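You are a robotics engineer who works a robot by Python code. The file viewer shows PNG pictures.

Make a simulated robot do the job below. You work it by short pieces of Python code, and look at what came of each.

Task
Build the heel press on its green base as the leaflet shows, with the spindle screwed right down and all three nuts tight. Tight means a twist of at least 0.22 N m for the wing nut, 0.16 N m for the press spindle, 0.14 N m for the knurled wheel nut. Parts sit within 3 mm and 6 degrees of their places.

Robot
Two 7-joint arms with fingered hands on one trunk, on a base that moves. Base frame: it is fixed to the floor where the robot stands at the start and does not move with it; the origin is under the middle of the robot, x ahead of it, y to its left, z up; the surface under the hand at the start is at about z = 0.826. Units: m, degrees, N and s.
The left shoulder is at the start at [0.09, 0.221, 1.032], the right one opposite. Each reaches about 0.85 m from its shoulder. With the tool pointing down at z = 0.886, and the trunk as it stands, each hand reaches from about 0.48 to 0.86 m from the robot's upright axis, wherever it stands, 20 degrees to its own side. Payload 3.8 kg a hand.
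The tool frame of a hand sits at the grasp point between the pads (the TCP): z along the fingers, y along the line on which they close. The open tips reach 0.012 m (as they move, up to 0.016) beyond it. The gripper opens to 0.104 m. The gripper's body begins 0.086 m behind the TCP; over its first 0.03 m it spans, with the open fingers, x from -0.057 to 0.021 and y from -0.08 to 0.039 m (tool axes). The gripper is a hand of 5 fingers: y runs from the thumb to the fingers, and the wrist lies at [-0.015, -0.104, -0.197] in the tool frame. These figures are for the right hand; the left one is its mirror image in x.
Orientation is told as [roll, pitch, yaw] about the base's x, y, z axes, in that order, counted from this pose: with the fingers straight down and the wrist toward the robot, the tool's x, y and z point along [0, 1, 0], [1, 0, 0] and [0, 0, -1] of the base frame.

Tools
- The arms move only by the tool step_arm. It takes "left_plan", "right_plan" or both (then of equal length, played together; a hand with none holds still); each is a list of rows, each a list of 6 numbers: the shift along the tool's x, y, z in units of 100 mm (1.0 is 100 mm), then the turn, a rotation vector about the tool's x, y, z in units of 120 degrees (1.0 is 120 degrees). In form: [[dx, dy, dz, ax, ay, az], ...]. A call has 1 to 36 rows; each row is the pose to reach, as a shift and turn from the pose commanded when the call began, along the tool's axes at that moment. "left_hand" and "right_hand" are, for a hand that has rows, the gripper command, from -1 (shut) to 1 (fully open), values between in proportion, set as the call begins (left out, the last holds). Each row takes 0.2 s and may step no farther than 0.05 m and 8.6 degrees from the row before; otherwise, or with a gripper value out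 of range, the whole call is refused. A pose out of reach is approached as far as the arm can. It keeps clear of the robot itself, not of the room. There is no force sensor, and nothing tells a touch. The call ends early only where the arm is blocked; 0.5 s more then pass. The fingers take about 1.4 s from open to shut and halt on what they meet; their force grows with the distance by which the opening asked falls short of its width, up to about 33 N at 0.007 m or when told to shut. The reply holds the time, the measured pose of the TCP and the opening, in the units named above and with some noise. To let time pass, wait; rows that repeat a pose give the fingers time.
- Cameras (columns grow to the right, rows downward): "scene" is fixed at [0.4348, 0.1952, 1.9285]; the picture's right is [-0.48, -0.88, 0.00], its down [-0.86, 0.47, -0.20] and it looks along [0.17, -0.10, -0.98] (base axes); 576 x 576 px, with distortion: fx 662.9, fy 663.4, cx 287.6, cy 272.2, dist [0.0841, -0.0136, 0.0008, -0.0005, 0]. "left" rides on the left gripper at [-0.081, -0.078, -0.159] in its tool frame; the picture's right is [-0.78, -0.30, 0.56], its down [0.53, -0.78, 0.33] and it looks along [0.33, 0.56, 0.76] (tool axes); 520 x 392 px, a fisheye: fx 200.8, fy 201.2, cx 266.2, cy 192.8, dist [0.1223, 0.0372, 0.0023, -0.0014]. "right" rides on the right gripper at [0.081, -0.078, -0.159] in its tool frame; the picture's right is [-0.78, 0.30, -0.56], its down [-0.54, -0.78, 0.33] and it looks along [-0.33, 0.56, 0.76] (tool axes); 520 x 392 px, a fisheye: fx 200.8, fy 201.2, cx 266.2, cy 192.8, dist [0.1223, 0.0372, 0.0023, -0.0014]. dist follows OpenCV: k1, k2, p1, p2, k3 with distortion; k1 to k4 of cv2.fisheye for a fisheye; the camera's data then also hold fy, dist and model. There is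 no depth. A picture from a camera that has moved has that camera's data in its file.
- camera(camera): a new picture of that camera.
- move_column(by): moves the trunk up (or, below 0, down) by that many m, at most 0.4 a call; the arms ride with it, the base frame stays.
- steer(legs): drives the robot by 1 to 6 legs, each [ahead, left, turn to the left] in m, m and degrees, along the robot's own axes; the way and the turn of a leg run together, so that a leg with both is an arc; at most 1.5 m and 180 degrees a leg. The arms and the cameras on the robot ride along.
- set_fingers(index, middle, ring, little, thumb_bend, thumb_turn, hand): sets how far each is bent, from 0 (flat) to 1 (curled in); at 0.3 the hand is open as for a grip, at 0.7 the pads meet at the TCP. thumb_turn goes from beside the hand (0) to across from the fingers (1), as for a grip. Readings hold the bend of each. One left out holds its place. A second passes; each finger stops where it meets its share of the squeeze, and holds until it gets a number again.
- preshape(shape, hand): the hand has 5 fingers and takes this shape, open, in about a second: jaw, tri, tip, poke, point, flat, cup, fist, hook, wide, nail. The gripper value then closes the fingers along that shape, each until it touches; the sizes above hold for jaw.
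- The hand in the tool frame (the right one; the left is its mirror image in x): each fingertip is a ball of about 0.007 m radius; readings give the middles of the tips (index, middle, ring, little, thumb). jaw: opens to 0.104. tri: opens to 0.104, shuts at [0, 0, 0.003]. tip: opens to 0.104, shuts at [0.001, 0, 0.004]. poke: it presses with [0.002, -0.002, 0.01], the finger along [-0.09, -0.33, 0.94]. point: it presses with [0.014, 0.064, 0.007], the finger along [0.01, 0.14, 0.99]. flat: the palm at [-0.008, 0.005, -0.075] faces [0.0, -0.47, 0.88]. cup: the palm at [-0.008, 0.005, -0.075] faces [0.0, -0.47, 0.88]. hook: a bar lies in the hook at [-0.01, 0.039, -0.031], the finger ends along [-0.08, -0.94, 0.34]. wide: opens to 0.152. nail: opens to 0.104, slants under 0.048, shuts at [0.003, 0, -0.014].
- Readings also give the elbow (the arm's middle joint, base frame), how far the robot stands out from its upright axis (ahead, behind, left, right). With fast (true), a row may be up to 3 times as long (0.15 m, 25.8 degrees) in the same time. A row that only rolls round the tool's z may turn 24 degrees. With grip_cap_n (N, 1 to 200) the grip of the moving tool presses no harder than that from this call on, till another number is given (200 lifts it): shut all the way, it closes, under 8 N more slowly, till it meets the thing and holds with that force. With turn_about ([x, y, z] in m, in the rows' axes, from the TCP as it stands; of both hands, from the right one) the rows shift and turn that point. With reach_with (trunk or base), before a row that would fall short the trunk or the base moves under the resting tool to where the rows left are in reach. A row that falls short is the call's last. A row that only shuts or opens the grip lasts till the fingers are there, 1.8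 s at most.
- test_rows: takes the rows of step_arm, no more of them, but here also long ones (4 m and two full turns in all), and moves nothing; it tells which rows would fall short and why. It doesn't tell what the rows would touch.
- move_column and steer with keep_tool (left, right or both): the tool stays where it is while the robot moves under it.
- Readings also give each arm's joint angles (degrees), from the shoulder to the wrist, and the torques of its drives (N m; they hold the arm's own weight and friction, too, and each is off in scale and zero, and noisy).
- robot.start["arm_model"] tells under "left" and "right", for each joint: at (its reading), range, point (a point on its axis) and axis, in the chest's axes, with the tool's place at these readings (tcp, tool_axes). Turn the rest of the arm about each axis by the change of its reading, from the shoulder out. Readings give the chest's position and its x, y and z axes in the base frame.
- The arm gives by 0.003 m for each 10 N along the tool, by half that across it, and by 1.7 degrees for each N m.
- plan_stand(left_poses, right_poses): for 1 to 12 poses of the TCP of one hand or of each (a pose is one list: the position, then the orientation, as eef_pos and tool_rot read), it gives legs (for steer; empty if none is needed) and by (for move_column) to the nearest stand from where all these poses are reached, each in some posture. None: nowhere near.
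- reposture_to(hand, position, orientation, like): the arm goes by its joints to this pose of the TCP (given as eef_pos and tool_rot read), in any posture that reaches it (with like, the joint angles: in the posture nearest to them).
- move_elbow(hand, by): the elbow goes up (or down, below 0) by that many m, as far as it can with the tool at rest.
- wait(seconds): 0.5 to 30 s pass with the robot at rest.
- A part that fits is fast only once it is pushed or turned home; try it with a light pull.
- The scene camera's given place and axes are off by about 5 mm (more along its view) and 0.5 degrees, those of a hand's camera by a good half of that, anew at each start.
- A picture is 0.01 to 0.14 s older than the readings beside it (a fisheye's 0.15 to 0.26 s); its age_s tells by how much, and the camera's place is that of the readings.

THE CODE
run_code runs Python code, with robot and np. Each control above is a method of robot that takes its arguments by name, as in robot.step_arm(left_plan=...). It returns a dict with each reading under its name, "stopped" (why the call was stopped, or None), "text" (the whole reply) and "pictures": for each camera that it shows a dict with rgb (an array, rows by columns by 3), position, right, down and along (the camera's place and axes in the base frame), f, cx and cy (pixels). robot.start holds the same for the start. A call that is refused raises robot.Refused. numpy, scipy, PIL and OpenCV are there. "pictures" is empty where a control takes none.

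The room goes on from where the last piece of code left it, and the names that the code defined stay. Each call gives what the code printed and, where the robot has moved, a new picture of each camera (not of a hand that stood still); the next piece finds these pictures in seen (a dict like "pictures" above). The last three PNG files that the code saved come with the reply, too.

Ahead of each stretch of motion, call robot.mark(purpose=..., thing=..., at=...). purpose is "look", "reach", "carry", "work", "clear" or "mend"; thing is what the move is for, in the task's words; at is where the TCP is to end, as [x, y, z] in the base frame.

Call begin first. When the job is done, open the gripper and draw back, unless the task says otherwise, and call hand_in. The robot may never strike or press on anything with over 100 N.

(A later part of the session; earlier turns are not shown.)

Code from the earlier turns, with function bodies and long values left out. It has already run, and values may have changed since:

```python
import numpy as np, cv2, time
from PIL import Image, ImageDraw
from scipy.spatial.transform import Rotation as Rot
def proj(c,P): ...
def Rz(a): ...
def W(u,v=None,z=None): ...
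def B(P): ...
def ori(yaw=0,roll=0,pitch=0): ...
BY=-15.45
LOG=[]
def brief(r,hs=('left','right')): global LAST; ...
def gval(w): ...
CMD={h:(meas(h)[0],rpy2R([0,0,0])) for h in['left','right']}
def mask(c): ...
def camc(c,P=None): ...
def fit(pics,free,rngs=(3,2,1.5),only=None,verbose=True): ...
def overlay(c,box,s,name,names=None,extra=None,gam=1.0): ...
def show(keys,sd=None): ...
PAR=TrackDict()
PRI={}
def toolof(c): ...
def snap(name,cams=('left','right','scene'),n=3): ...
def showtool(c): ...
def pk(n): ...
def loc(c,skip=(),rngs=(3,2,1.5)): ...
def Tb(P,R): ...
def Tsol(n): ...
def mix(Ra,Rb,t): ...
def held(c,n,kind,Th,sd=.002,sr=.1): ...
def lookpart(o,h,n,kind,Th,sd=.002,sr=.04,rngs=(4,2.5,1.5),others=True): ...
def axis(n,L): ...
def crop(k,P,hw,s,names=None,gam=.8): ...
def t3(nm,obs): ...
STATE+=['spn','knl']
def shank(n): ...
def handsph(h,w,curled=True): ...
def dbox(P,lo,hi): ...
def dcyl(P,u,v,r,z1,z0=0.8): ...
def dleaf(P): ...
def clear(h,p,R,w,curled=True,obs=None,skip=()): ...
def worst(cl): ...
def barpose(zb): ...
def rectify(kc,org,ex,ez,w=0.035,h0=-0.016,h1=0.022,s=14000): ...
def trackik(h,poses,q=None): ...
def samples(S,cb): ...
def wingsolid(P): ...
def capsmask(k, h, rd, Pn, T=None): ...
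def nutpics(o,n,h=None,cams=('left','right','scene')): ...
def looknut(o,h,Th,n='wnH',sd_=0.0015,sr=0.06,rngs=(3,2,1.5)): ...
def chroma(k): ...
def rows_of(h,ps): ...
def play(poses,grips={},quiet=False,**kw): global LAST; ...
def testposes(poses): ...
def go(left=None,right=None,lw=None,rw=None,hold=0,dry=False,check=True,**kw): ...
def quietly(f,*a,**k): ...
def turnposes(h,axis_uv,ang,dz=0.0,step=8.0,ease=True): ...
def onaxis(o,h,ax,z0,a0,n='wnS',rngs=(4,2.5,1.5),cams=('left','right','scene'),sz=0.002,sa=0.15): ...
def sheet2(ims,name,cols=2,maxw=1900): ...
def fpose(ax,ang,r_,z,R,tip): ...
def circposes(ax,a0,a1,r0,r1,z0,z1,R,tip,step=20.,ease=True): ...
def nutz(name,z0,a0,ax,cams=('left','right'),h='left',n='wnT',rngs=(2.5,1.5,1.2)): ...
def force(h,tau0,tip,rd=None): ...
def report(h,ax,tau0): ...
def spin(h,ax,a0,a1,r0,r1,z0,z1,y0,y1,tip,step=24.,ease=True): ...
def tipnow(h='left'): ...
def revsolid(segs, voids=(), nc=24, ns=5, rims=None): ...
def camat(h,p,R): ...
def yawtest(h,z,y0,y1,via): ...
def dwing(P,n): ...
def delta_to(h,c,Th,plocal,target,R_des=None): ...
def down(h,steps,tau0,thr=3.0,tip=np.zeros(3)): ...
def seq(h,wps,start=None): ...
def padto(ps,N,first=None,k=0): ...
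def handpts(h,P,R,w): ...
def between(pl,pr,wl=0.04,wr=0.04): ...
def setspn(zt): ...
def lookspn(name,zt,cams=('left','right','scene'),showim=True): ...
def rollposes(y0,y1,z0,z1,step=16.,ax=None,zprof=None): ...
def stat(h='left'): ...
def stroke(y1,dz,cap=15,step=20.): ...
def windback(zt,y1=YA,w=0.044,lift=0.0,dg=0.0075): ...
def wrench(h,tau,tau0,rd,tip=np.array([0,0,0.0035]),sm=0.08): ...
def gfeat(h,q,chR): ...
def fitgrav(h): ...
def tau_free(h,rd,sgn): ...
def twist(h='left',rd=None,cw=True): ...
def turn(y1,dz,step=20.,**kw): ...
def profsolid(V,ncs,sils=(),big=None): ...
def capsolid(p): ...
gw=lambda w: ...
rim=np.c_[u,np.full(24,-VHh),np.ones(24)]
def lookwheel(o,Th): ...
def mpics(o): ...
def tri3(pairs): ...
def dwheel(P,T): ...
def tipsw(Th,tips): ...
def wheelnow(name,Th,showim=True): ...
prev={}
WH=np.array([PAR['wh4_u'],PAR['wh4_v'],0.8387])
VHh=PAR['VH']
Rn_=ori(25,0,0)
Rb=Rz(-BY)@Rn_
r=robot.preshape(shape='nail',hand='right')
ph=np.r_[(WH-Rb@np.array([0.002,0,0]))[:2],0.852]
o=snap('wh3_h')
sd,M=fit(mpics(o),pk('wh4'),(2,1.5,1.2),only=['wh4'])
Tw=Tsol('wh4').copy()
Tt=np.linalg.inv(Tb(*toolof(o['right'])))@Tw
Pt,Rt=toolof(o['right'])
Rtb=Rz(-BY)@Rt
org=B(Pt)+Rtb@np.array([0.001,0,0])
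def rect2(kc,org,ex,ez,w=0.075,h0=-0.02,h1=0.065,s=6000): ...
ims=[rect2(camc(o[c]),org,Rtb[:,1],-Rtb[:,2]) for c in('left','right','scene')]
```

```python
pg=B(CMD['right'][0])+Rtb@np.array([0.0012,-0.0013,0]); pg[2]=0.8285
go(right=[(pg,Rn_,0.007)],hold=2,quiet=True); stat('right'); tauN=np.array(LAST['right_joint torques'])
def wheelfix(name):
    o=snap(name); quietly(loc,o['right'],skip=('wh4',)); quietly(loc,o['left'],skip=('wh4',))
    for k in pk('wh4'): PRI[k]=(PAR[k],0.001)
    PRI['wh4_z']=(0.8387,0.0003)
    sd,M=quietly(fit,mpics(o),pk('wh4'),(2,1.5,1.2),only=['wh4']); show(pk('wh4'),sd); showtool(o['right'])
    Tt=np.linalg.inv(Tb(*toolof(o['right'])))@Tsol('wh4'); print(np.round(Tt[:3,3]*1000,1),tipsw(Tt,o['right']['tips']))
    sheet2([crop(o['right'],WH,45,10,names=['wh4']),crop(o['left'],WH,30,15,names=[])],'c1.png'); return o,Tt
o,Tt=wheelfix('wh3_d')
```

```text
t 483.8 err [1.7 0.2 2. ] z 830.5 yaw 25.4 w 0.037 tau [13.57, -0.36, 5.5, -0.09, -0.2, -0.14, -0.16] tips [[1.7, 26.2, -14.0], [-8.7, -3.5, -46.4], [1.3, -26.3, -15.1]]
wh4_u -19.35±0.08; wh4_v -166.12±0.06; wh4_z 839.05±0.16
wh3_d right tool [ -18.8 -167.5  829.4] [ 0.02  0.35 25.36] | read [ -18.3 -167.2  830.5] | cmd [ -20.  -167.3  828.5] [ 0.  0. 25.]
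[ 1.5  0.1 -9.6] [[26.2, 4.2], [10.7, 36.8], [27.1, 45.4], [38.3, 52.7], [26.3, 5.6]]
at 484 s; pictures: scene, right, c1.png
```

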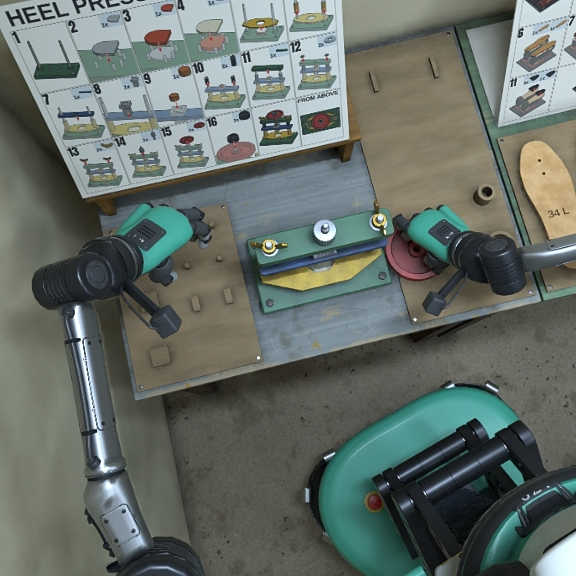

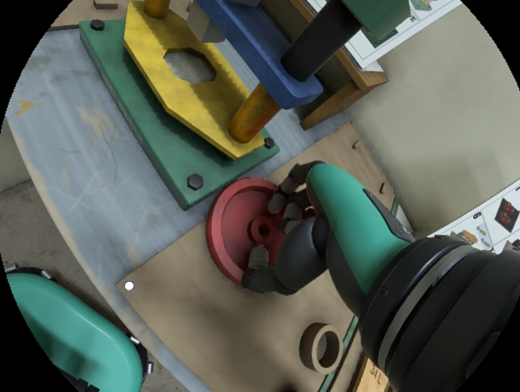

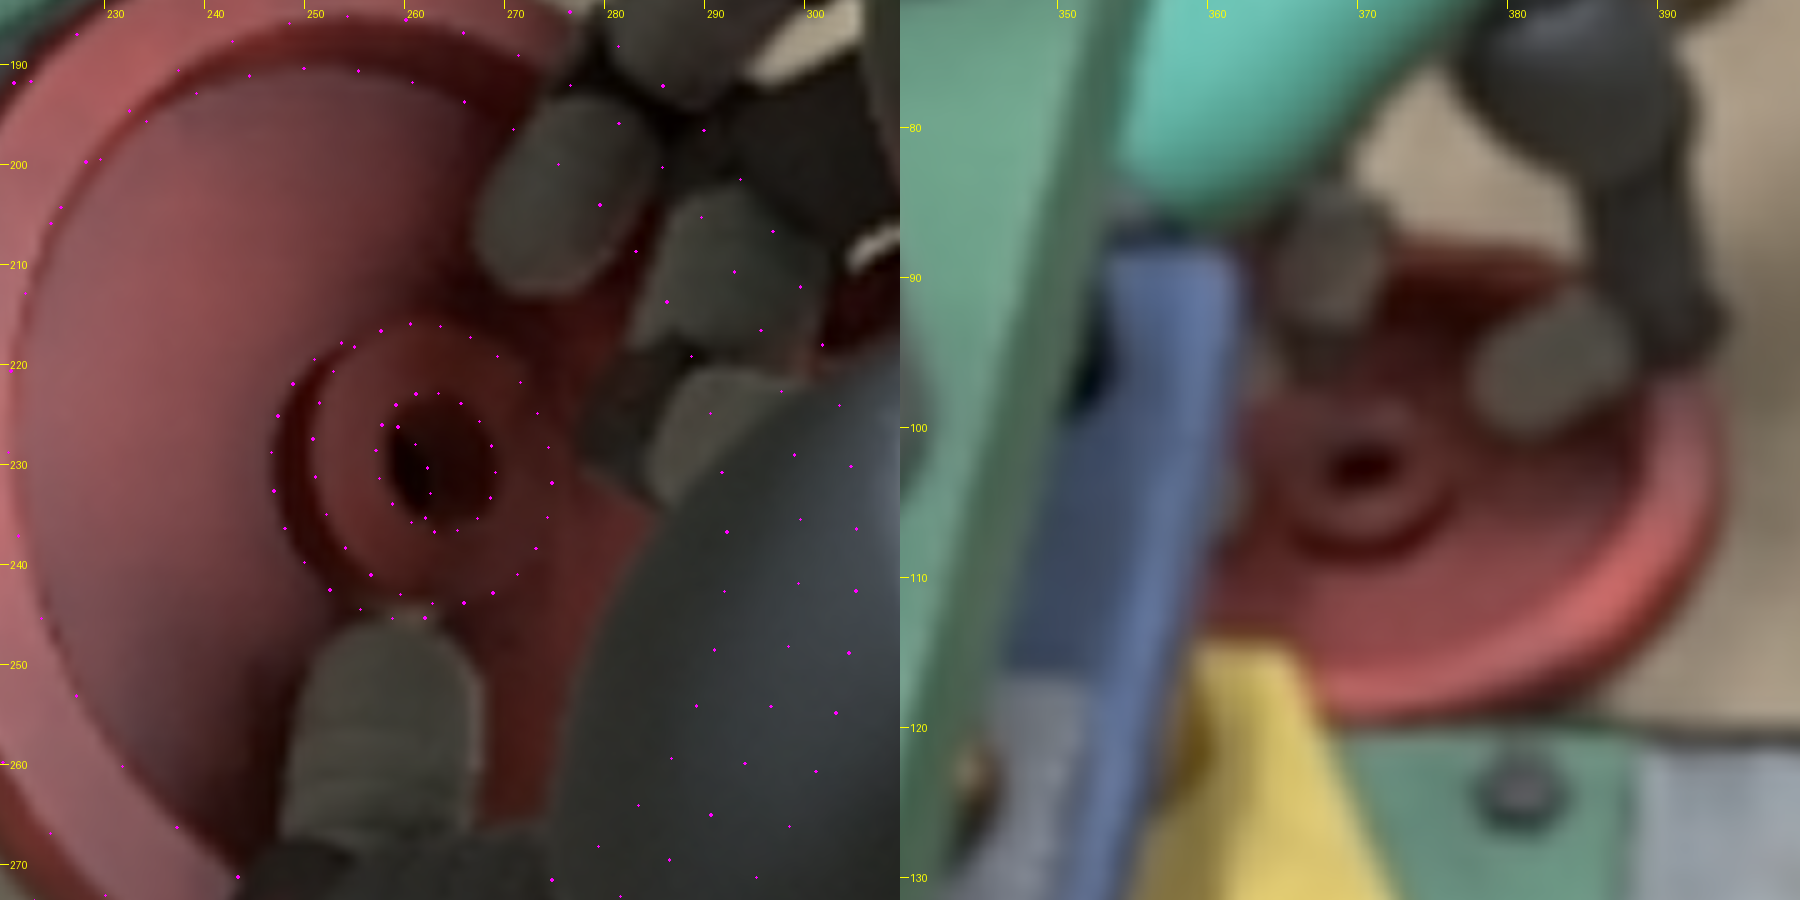

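```python
WH=np.array([PAR['wh4_u'],PAR['wh4_v'],0.8387])
psi=15.; Rp=ori(psi,0,-8.5); Rpb=Rz(-BY)@Rp; print(np.round(Rpb,3))
dirv=np.array([np.cos(np.radians(psi)),np.sin(np.radians(psi)),0]); cP=np.array([0.002,0,-0.0145])
def pinchTCP(z,r_=0.0487): q=WH-dirv*r_; q[2]=z; return q-Rpb@cP
p0=B(CMD['right'][0])
R1=[(p0+[0,0,0.018],Rn_,0.009,0.006),(pinchTCP(0.862),Rp,0.014,0.006),(pinchTCP(0.8455),Rp,0.007)]
ps=go(right=R1,dry=True); print([np.round(q) for q,e,a,el in trackik('right',ps['right'])][-1], pinchTCP(0.8455))
robot.mark(purpose="mend", thing="red wheel", at=list(W(pinchTCP(0.834))))
play({'right':ps['right'][:2]},quiet=True)
play({'right':ps['right'][2:]+[ps['right'][-1]]*2},{'right':gval(0.020)},quiet=True); stat('right'); tauN=np.array(LAST['right_joint torques'])
o,Tt=wheelfix('wh4_h')
Pt,Rt=toolof(o['right']); print('tips bench',[np.round(B(Pt+Rt@np.array(o['right']['tips'][i]))*1000,1) for i in(0,4)],[np.round((np.linalg.inv(Tt)@np.r_[o['right']['tips'][i],1])[:3]@Rz(psi)*1000,1) for i in(0,4)])
sheet2([overlay(o['right'],(205,150,335,290),7,None,['wh4'],gam=0.6),crop(o['left'],WH-dirv*0.04,30,15,names=[])],'c1.png')
```

```text
[[-0.259  0.955  0.143]
 [ 0.966  0.256  0.038]
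 [-0.     0.148 -0.989]]
8 rows; every row is in reach
[  91.   50. -110.  132. -158.   77.  -82.] [-0.0638 -0.1801  0.8312]
t 486.2 err [ 1.8 -0.3 -0.4] z 830.8 yaw 15.2 w 0.0197 tau [13.34, 0.28, 5.8, 1.02, -0.72, 0.24, -0.12] tips [[3.1, 17.5, -13.8], [-8.8, -4.1, -46.2], [2.7, -17.9, -15.3]]
wh4_u -19.18±0.09; wh4_v -166.22±0.06; wh4_z 839.15±0.11
wh4_h right tool [ -62.8 -180.6  831.3] [-0.2  -8.56 15.4 ] | read [ -62.  -180.4  830.8] | cmd [ -63.8 -180.1  831.2] [ 0.  -8.5 15. ]
[ 2.3 46.5 -0.9] [[30.6, 8.4], [57.9, 37.3], [66.8, 45.6], [73.4, 52.7], [65.9, 4.6]]
tips bench [array([ -48.9, -173.5,  847.6]), array([ -82.8, -183.2,  843.8])] [array([-30.6,   0.7,   8.4]), array([-65.9,   0. ,   4.6])]
at 486 s; pictures: scene, right, c1.png
```

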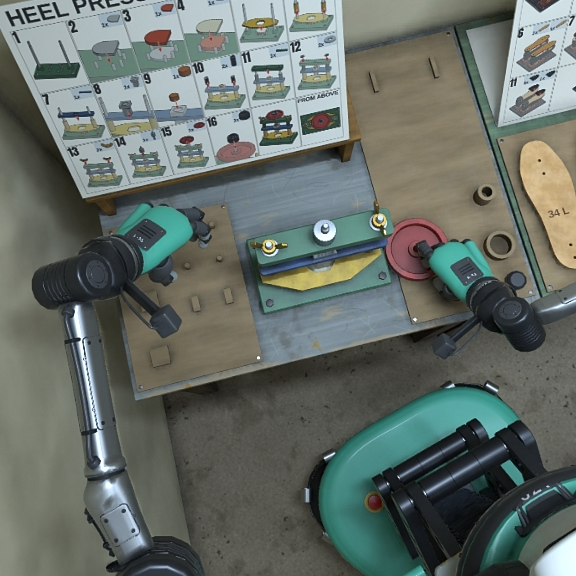

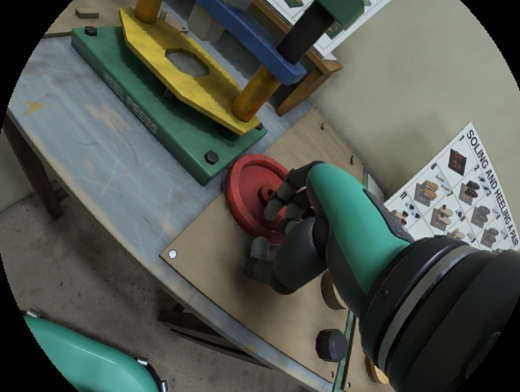

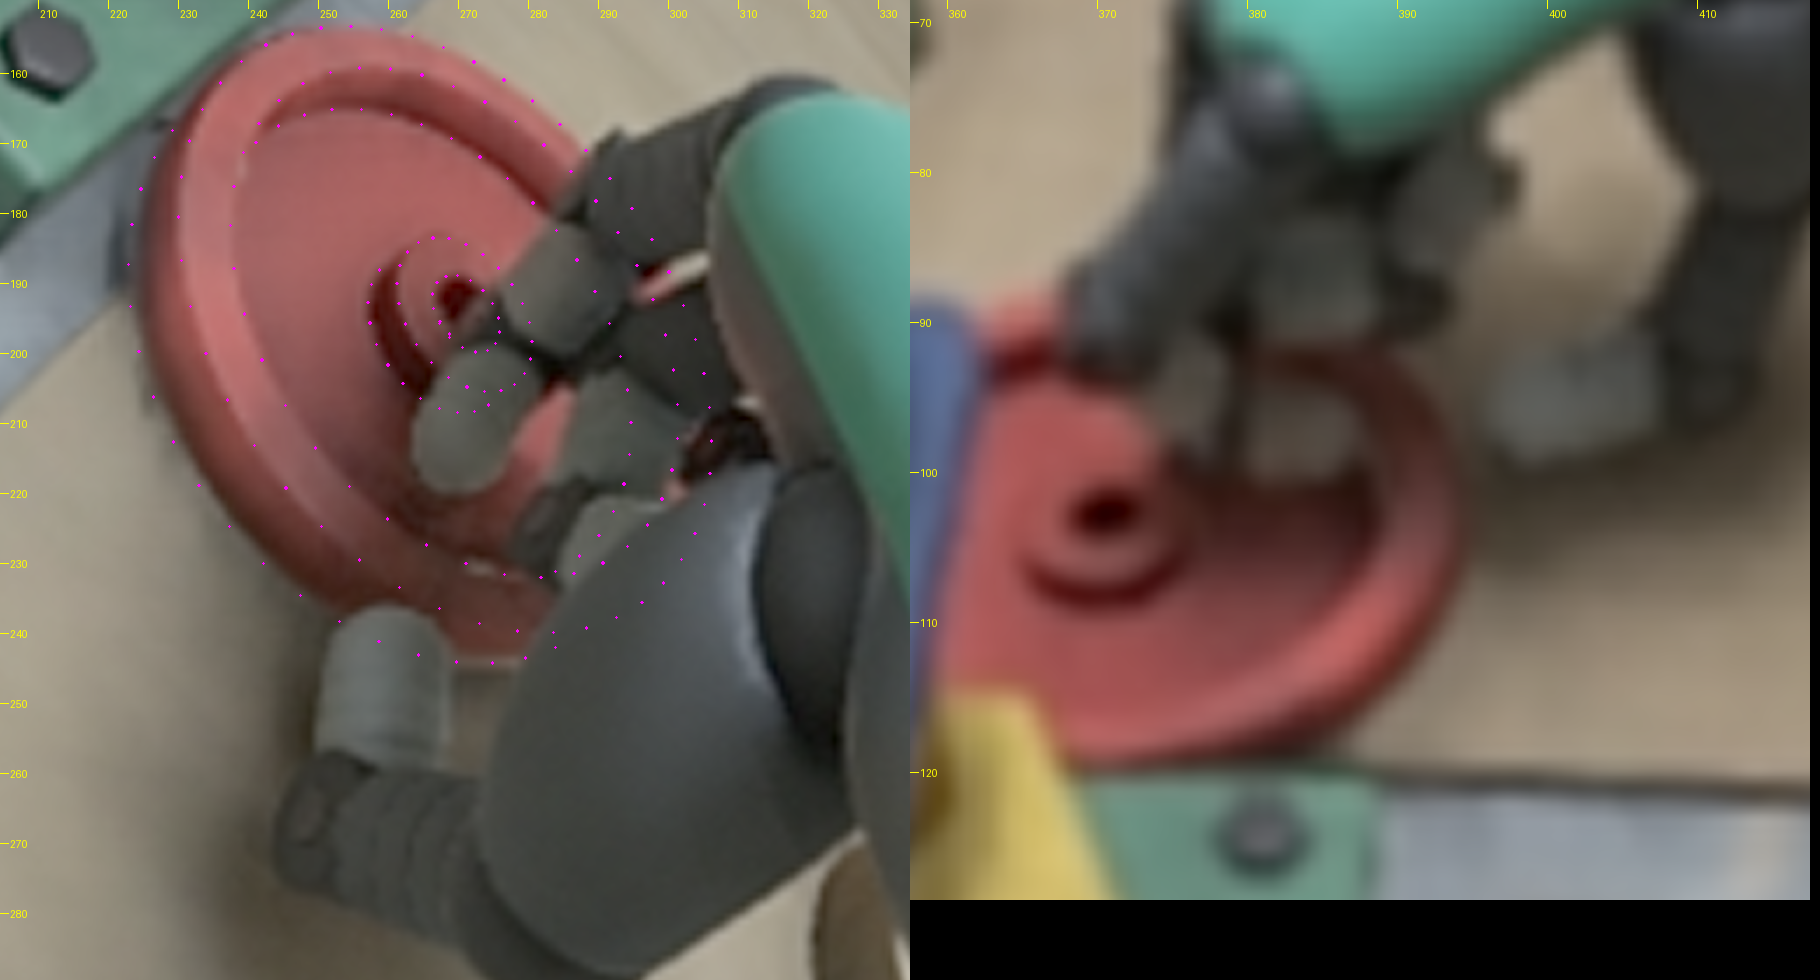

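```python
P,R=CMD['right']; q=B(P)-dirv*0.0006-[0,0,0.0055]
go(right=[(q,Rp,0.003)],quiet=True); stat('right'); print(np.round(force('right',tauN,cP),1))
down('right',[0.003,0.002,0.002,0.0015],tauN,thr=4.5,tip=cP)
o,Tt=wheelfix('wh4_d')
print([np.round((np.linalg.inv(Tt)@np.r_[o['right']['tips'][i],1])[:3]@Rz(psi)*1000,1) for i in(0,4)])
sheet2([overlay(o['right'],(205,150,335,290),7,None,['wh4'],gam=0.6),crop(o['left'],WH-dirv*0.04,30,15,names=[])],'c1.png')
```

```text
t 486.9 err [ 1.1  0.5 -0.5] z 825.2 yaw 15.3 w 0.0197 tau [12.91, 0.11, 5.74, 0.86, -0.78, 0.22, -0.05] tips [[3.1, 17.5, -13.8], [-8.8, -4.1, -46.2], [2.7, -17.9, -15.3]]
[ 0.8  0.9 -1. ]
cmd z 822.7 err [ 0.6 -0.4 -0.9] F [-0.3 -0.6  0.1] dtau [-0.37  0.67 -0.18  0.16  0.04  0.08  0.01] tips z [-13.8 -46.2 -15.3]
cmd z 820.7 err [ 0.8 -0.9  1.6] F [ 1.7  0.6 -4.9] dtau [-1.75  0.16 -1.47 -0.65  0.3   0.04  0.05] tips z [-13.8 -46.2 -15.3]
wh4_u -19.18±0.09; wh4_v -166.09±0.06; wh4_z 839.01±0.10
wh4_d right tool [ -63.5 -180.7  822.2] [-0.15 -8.86 15.45] | read [ -63.6 -181.1  822.3] | cmd [ -64.4 -180.3  820.7] [ 0.  -8.5 15. ]
[ 2.2 48.6 -9.5] [[31.4, -0.5], [58.8, 28.2], [67.7, 36.5], [74.3, 43.6], [66.6, -4.5]]
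[array([-31.4,   0.7,  -0.5]), array([-66.6,  -0. ,  -4.5])]
at 488 s; pictures: scene, right, c1.png
```

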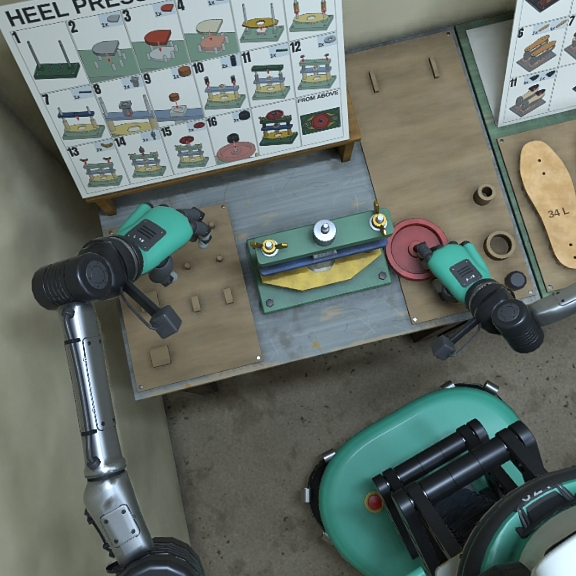

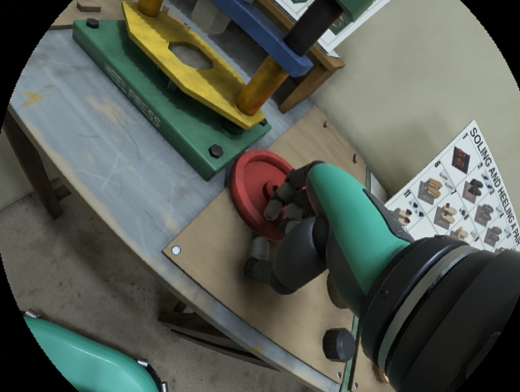

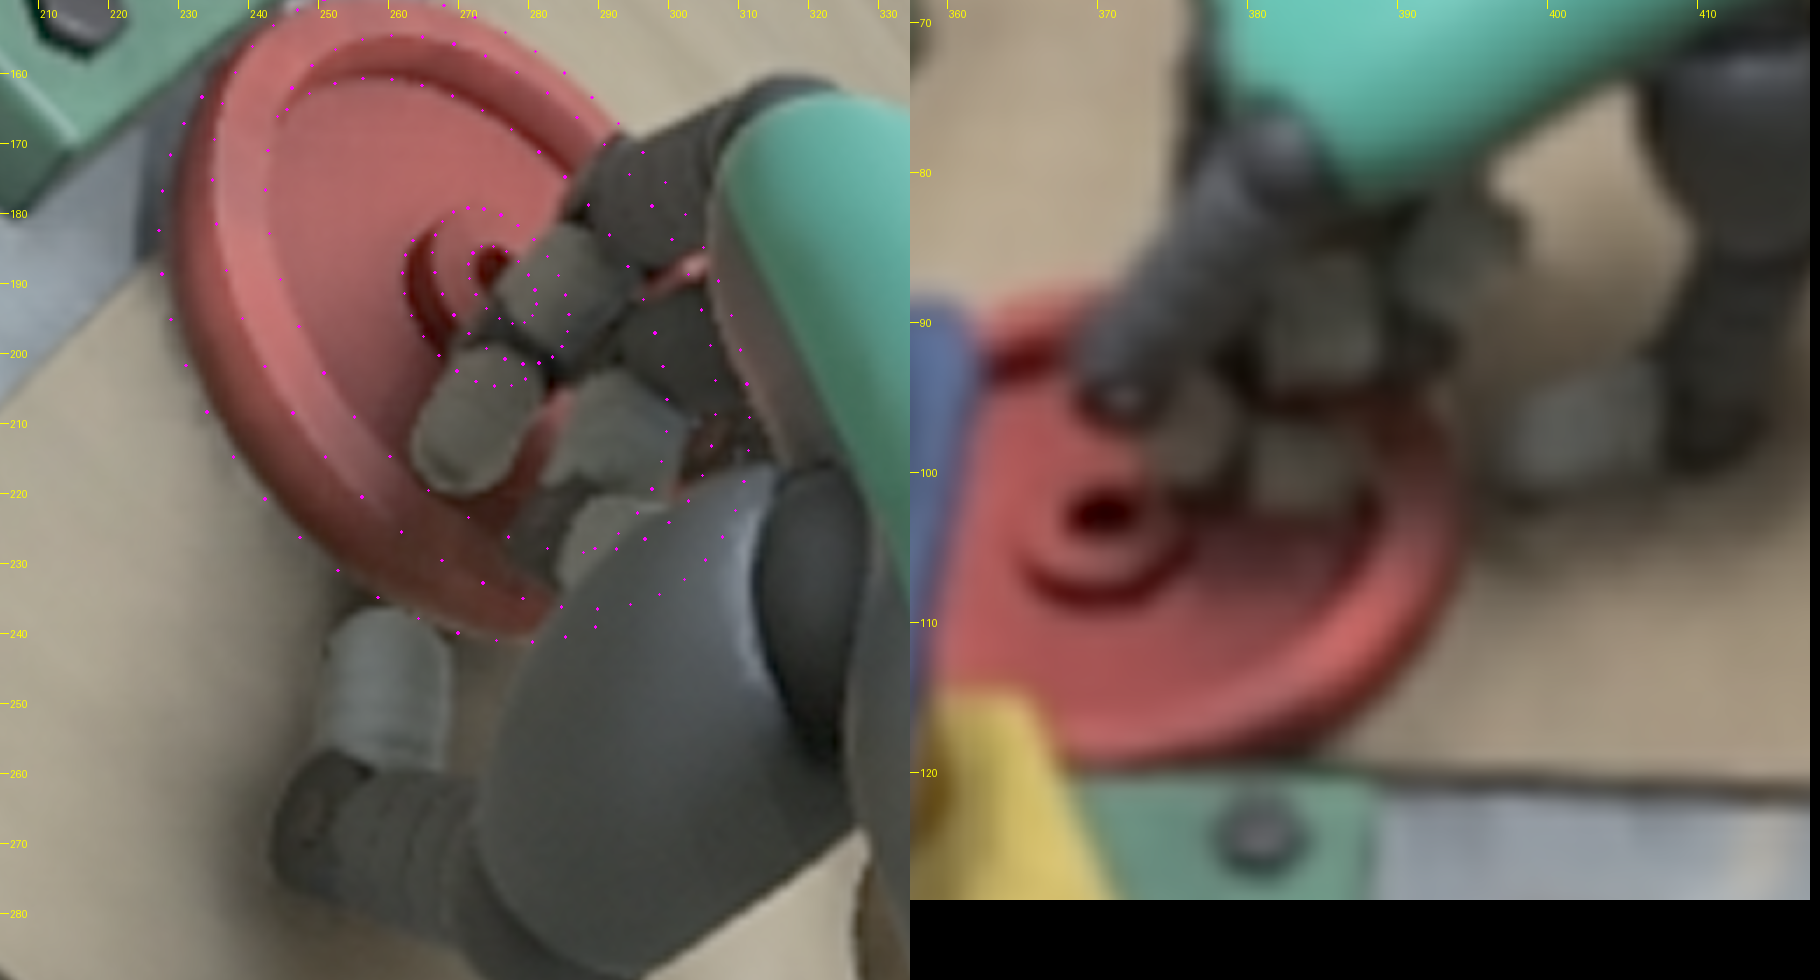

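```python
play({'right':[CMD['right']]*4},{'right':-1},quiet=True,grip_cap_n=14); stat('right'); print(np.round(force('right',tauN,cP),1))
STATE[:]=[x for x in STATE if x!='wh4']
def wheelnow(name,Th,showim=True,sd=0.003,sr=0.08,rngs=(5,3,2,1.5,1.2)):
    o=snap(name); c=o['right']; held(c,'whH','wheel3',Th)
    for k in o.values(): k['sol']=[x for x in k['sol'] if x!='whH']+['whH']
    quietly(loc,o['right'],skip=('whH',)); quietly(loc,o['left'],skip=('whH',))
    o['scene']['mask']=mask(o['scene'])
    Th=quietly(lookpart,o,'right','whH','wheel3',Th,sd=sd,sr=sr,rngs=rngs); a_,b_=axis('whH',VHh)
    print('in tool',np.round(Th[:3,3]*1000,1),np.round(np.degrees(Th[:2,2]),1),'tips r,z',tipsw(Th,[c['tips'][0],c['tips'][4]]),'w',LAST['right_width'])
    if showim: sheet2([overlay(o['right'],(205,135,335,275),6,None,['whH'],gam=0.6),crop(o['left'],a_,42,10,names=['whH']),crop(o['scene'],a_,52,8,names=['whH']),crop(o['left'],a_,42,10,names=[])],'c1.png')
    return o,Th,a_,b_
o,Th,a_,b_=wheelnow('wh4_g',Tt)
```

```text
t 489.8 err [ 1.1 -1.1  1.2] z 821.9 yaw 15.3 w 0.0083 tau [11.39, 0.54, 4.22, 0.97, -0.2, 0.27, -0.12] tips [[4.3, 9.8, -13.9], [-9.3, -2.5, -56.9], [3.1, -13.2, -15.0]]
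[-0.1 -0.4 -3.9]
top [ -20.79 -167.15  839.19] bottom [ -20.84 -167.18  825.16] tilt(u,v of top) [0.2 0.1]
in tool [  1.7  46.8 -10.5] [-0.1  8.9] tips r,z [[37.2, -2.4], [60.0, -4.9]] w 0.0083
at 490 s; pictures: scene, right, c1.png
```

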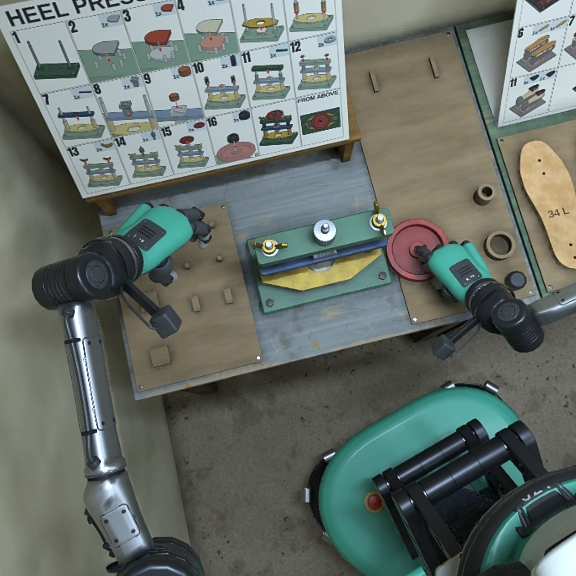

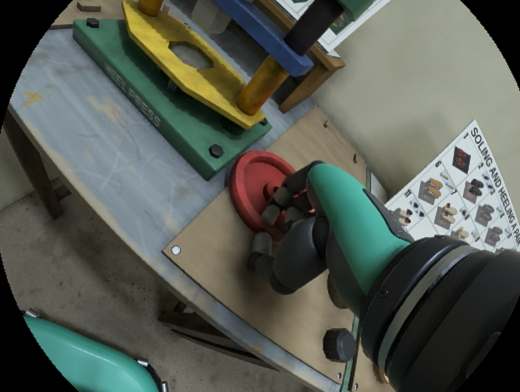

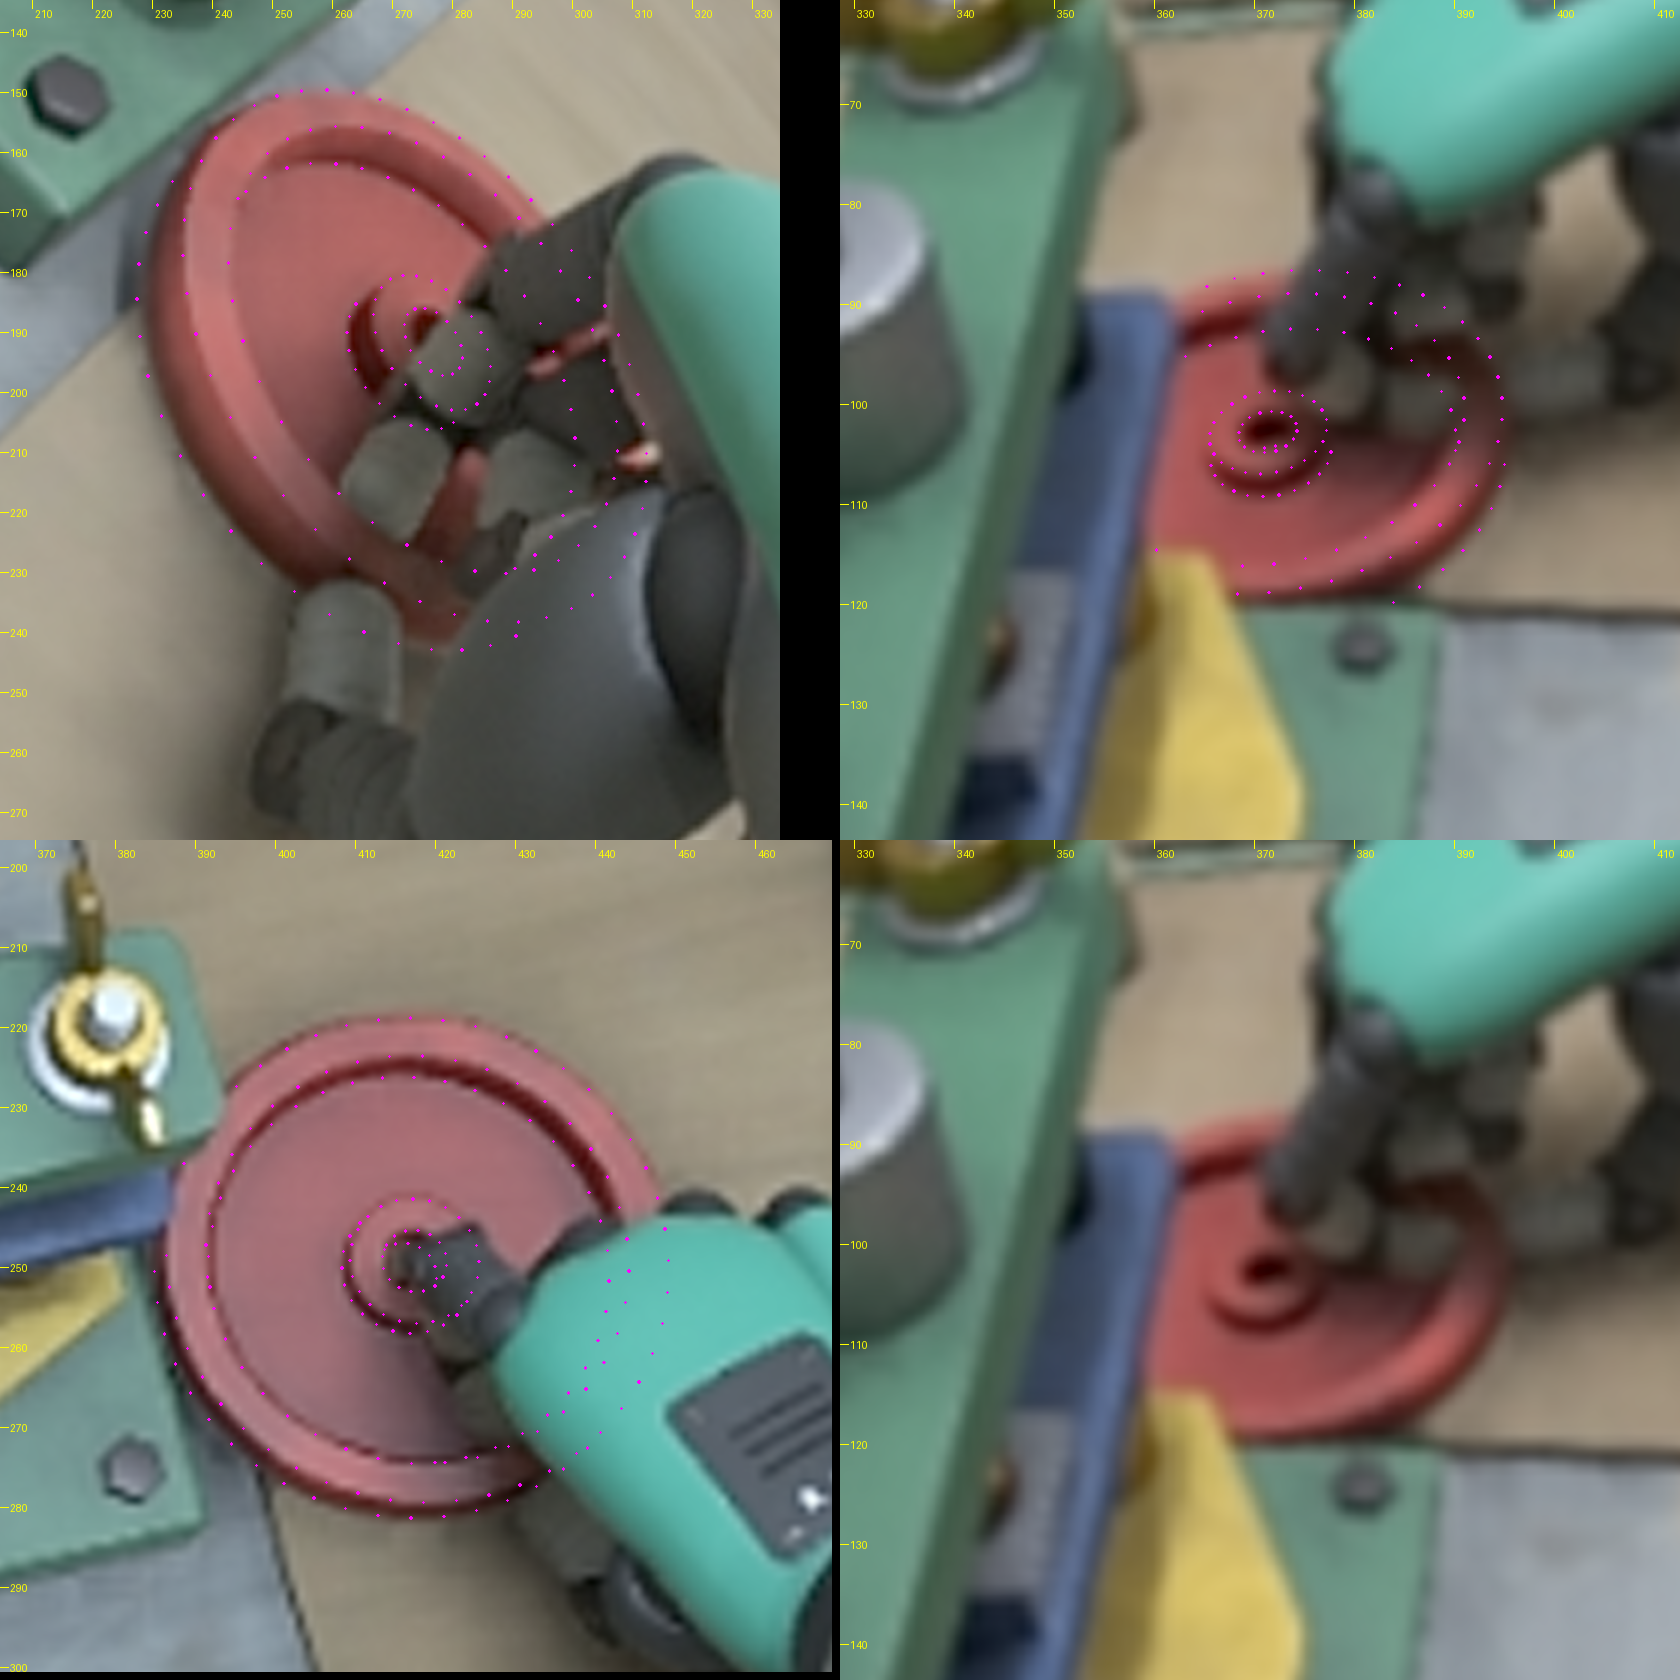

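```python
p0=B(CMD['right'][0])
go(right=[(p0+[0,0,0.016],Rp,0.004)],hold=2,quiet=True); stat('right')
def guess(Th,sag):
    T=np.eye(4); T[:3,:3]=Rot.from_rotvec([np.radians(sag),0,0]).as_matrix(); c=np.array([0.003,-0.002,-0.0145]); T[:3,3]=c-T[:3,:3]@c; return T@Th
o=snap('wh4_l0')
sheet2([overlay(o['right'],(205,135,335,275),6,None,[],gam=0.6),crop(o['left'],a_,42,10,names=[]),crop(o['scene'],a_,52,8,names=[])],'c1.png')
```

```text
t 491.1 err [ 1.7 -0.8 -2.6] z 834.1 yaw 15.3 w 0.0069 tau [13.81, 0.44, 6.58, 0.7, -1.02, 0.31, -0.08] tips [[3.9, 9.9, -13.2], [-8.8, -3.7, -57.8], [3.1, -13.2, -15.0]]
at 491 s; pictures: scene, right, c1.png
```

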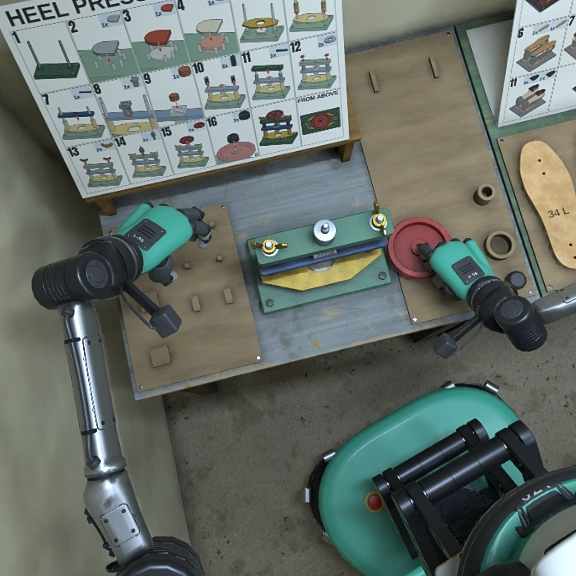

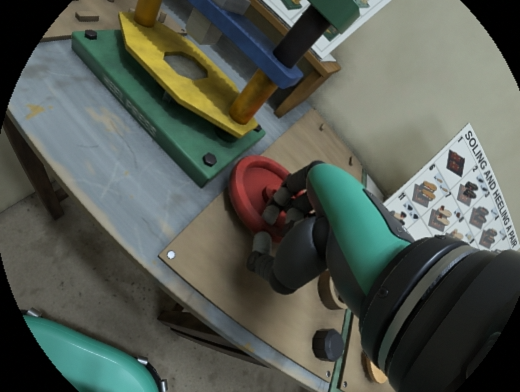

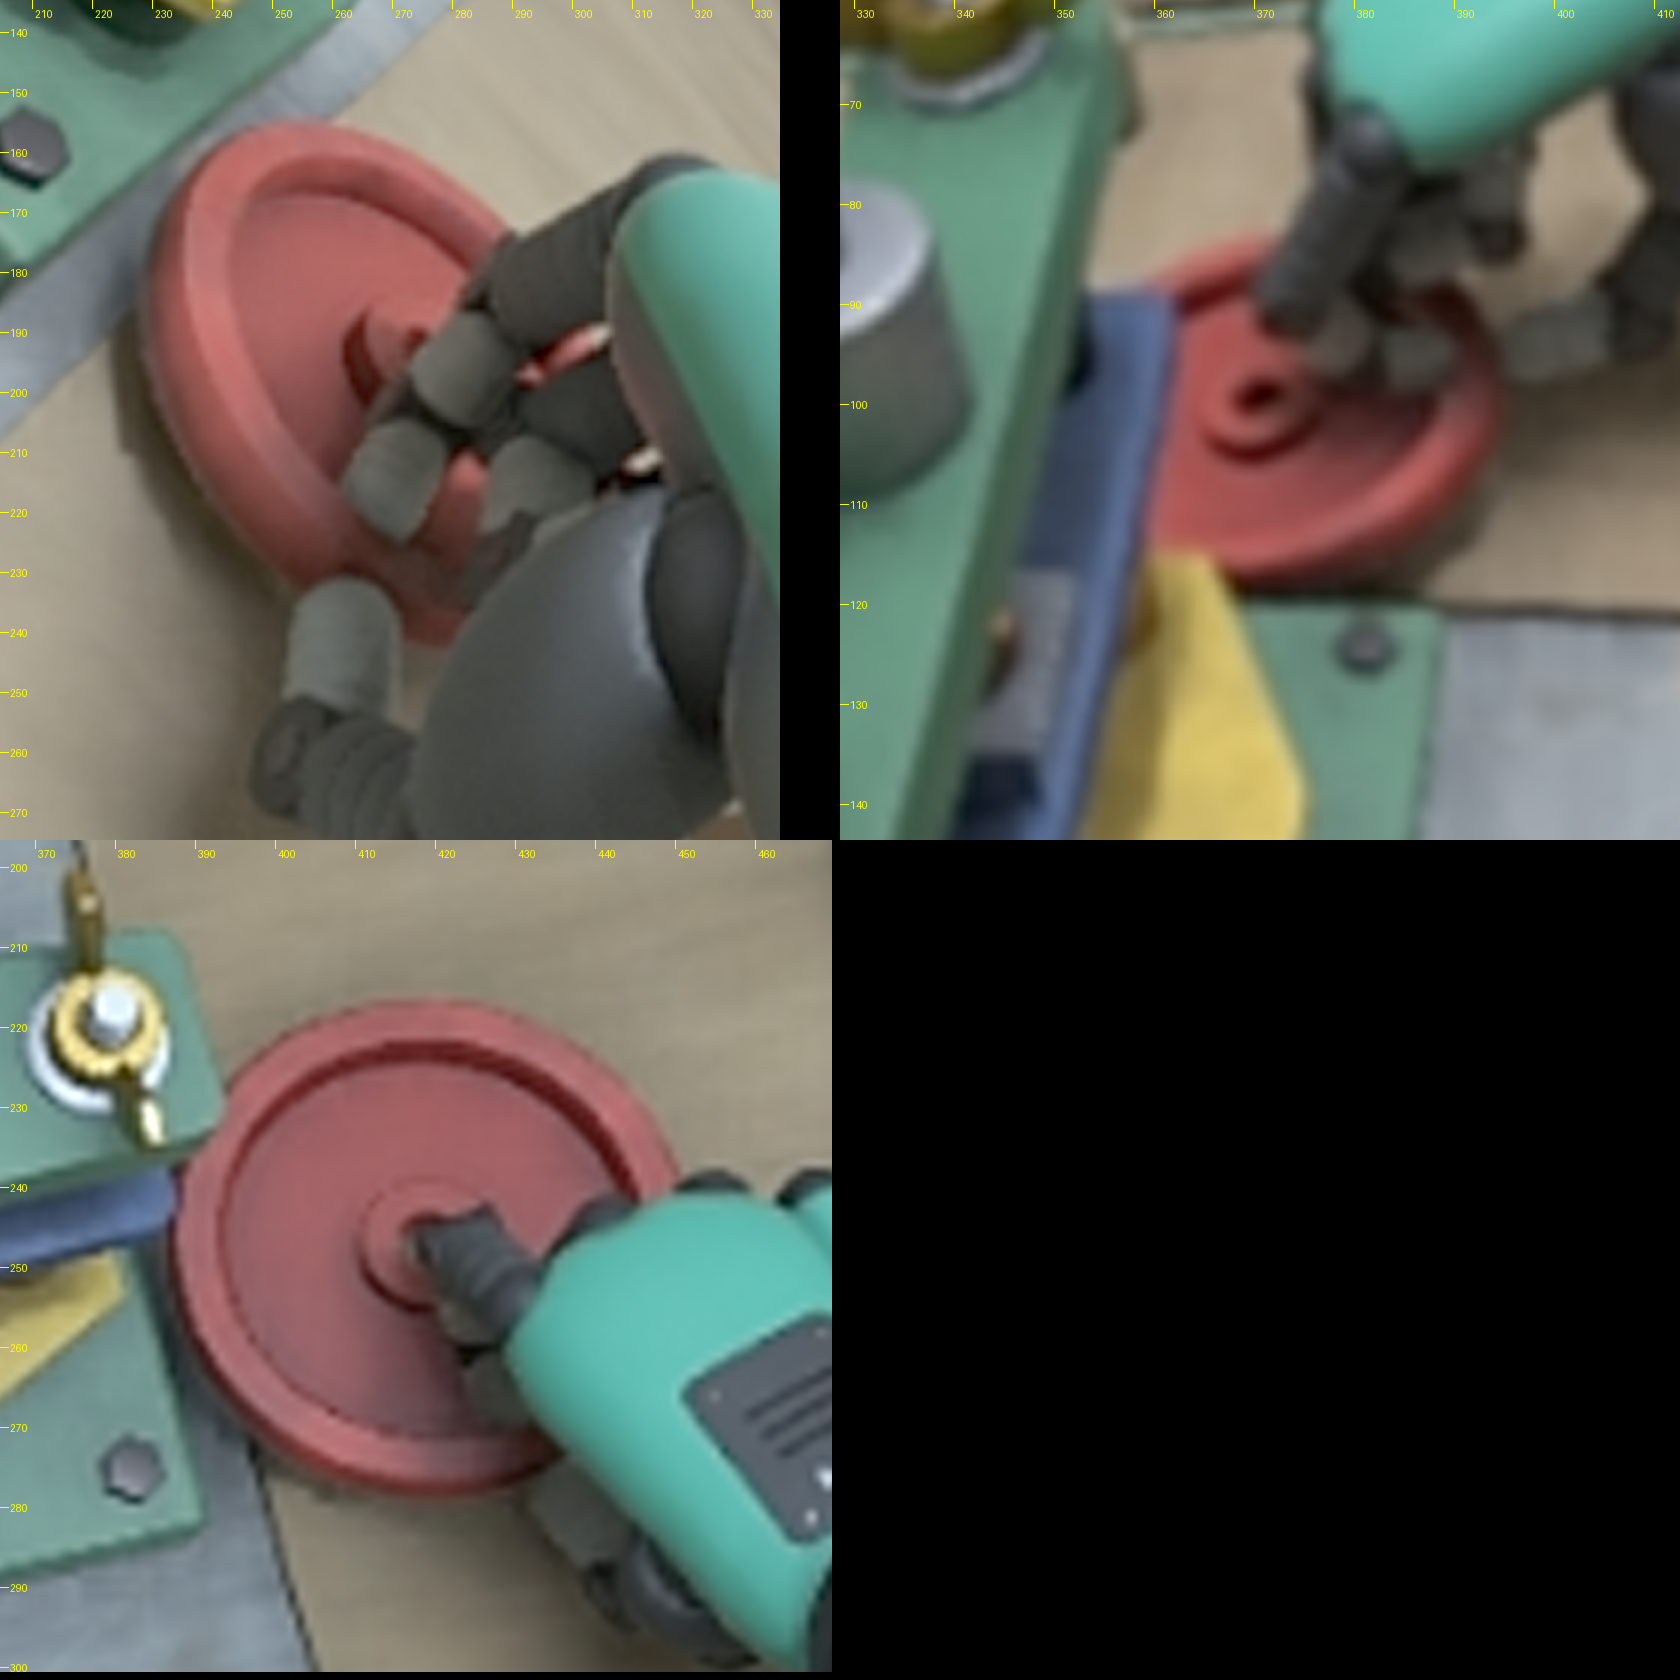

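```python
Th0=Th.copy()
for sg in(6,-6): print(sg,np.round(guess(Th0,sg)[:3,3]*1000,1))
sgn=1 if guess(Th0,6)[2,3]>Th0[2,3] else -1
def lowest(): 
    Q=(Tsol('whH')@rim.T).T[:,:3]; print('lowest edge above board %.1f, highest %.1f'%(Q[:,2].min()*1000-824.6,Q[:,2].max()*1000-824.6))
o,Th,a_,b_=wheelnow('wh4_l1',guess(Th0,sgn*6),False); lowest()
p0=B(CMD['right'][0]); go(right=[(p0+[0,-0.001,0.012],Rp,0.004)],hold=2,quiet=True); stat('right')
o,Th,a_,b_=wheelnow('wh4_l2',guess(Th,sgn*4)); lowest()
```

```text
6 [ 1.7 46.1 -5.4]
-6 [  1.7  47.  -15.6]
top [ -18.9  -169.16  847.7 ] bottom [ -20.16 -169.73  833.73] tilt(u,v of top) [5.18 2.33]
in tool [-0.4 46.9 -5.3] [ 0.7 13.9] tips r,z [[38.1, -1.2], [60.8, -5.1]] w 0.0069
lowest edge above board 3.9, highest 14.2
t 492.4 err [ 2.2 -1.  -0.1] z 848.6 yaw 15.3 w 0.007 tau [13.34, -0.08, 6.5, 0.57, -1.05, 0.29, -0.06] tips [[3.0, 9.7, -13.1], [-8.8, -3.7, -57.8], [3.1, -13.2, -15.0]]
top [ -18.86 -171.1   860.23] bottom [ -20.15 -171.67  846.27] tilt(u,v of top) [5.25 2.31]
in tool [-0.8 46.8 -4.9] [ 0.6 14. ] tips r,z [[38.2, -1.1], [60.8, -4.8]] w 0.007
lowest edge above board 16.4, highest 26.7
at 492 s; pictures: scene, right, c1.png
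```

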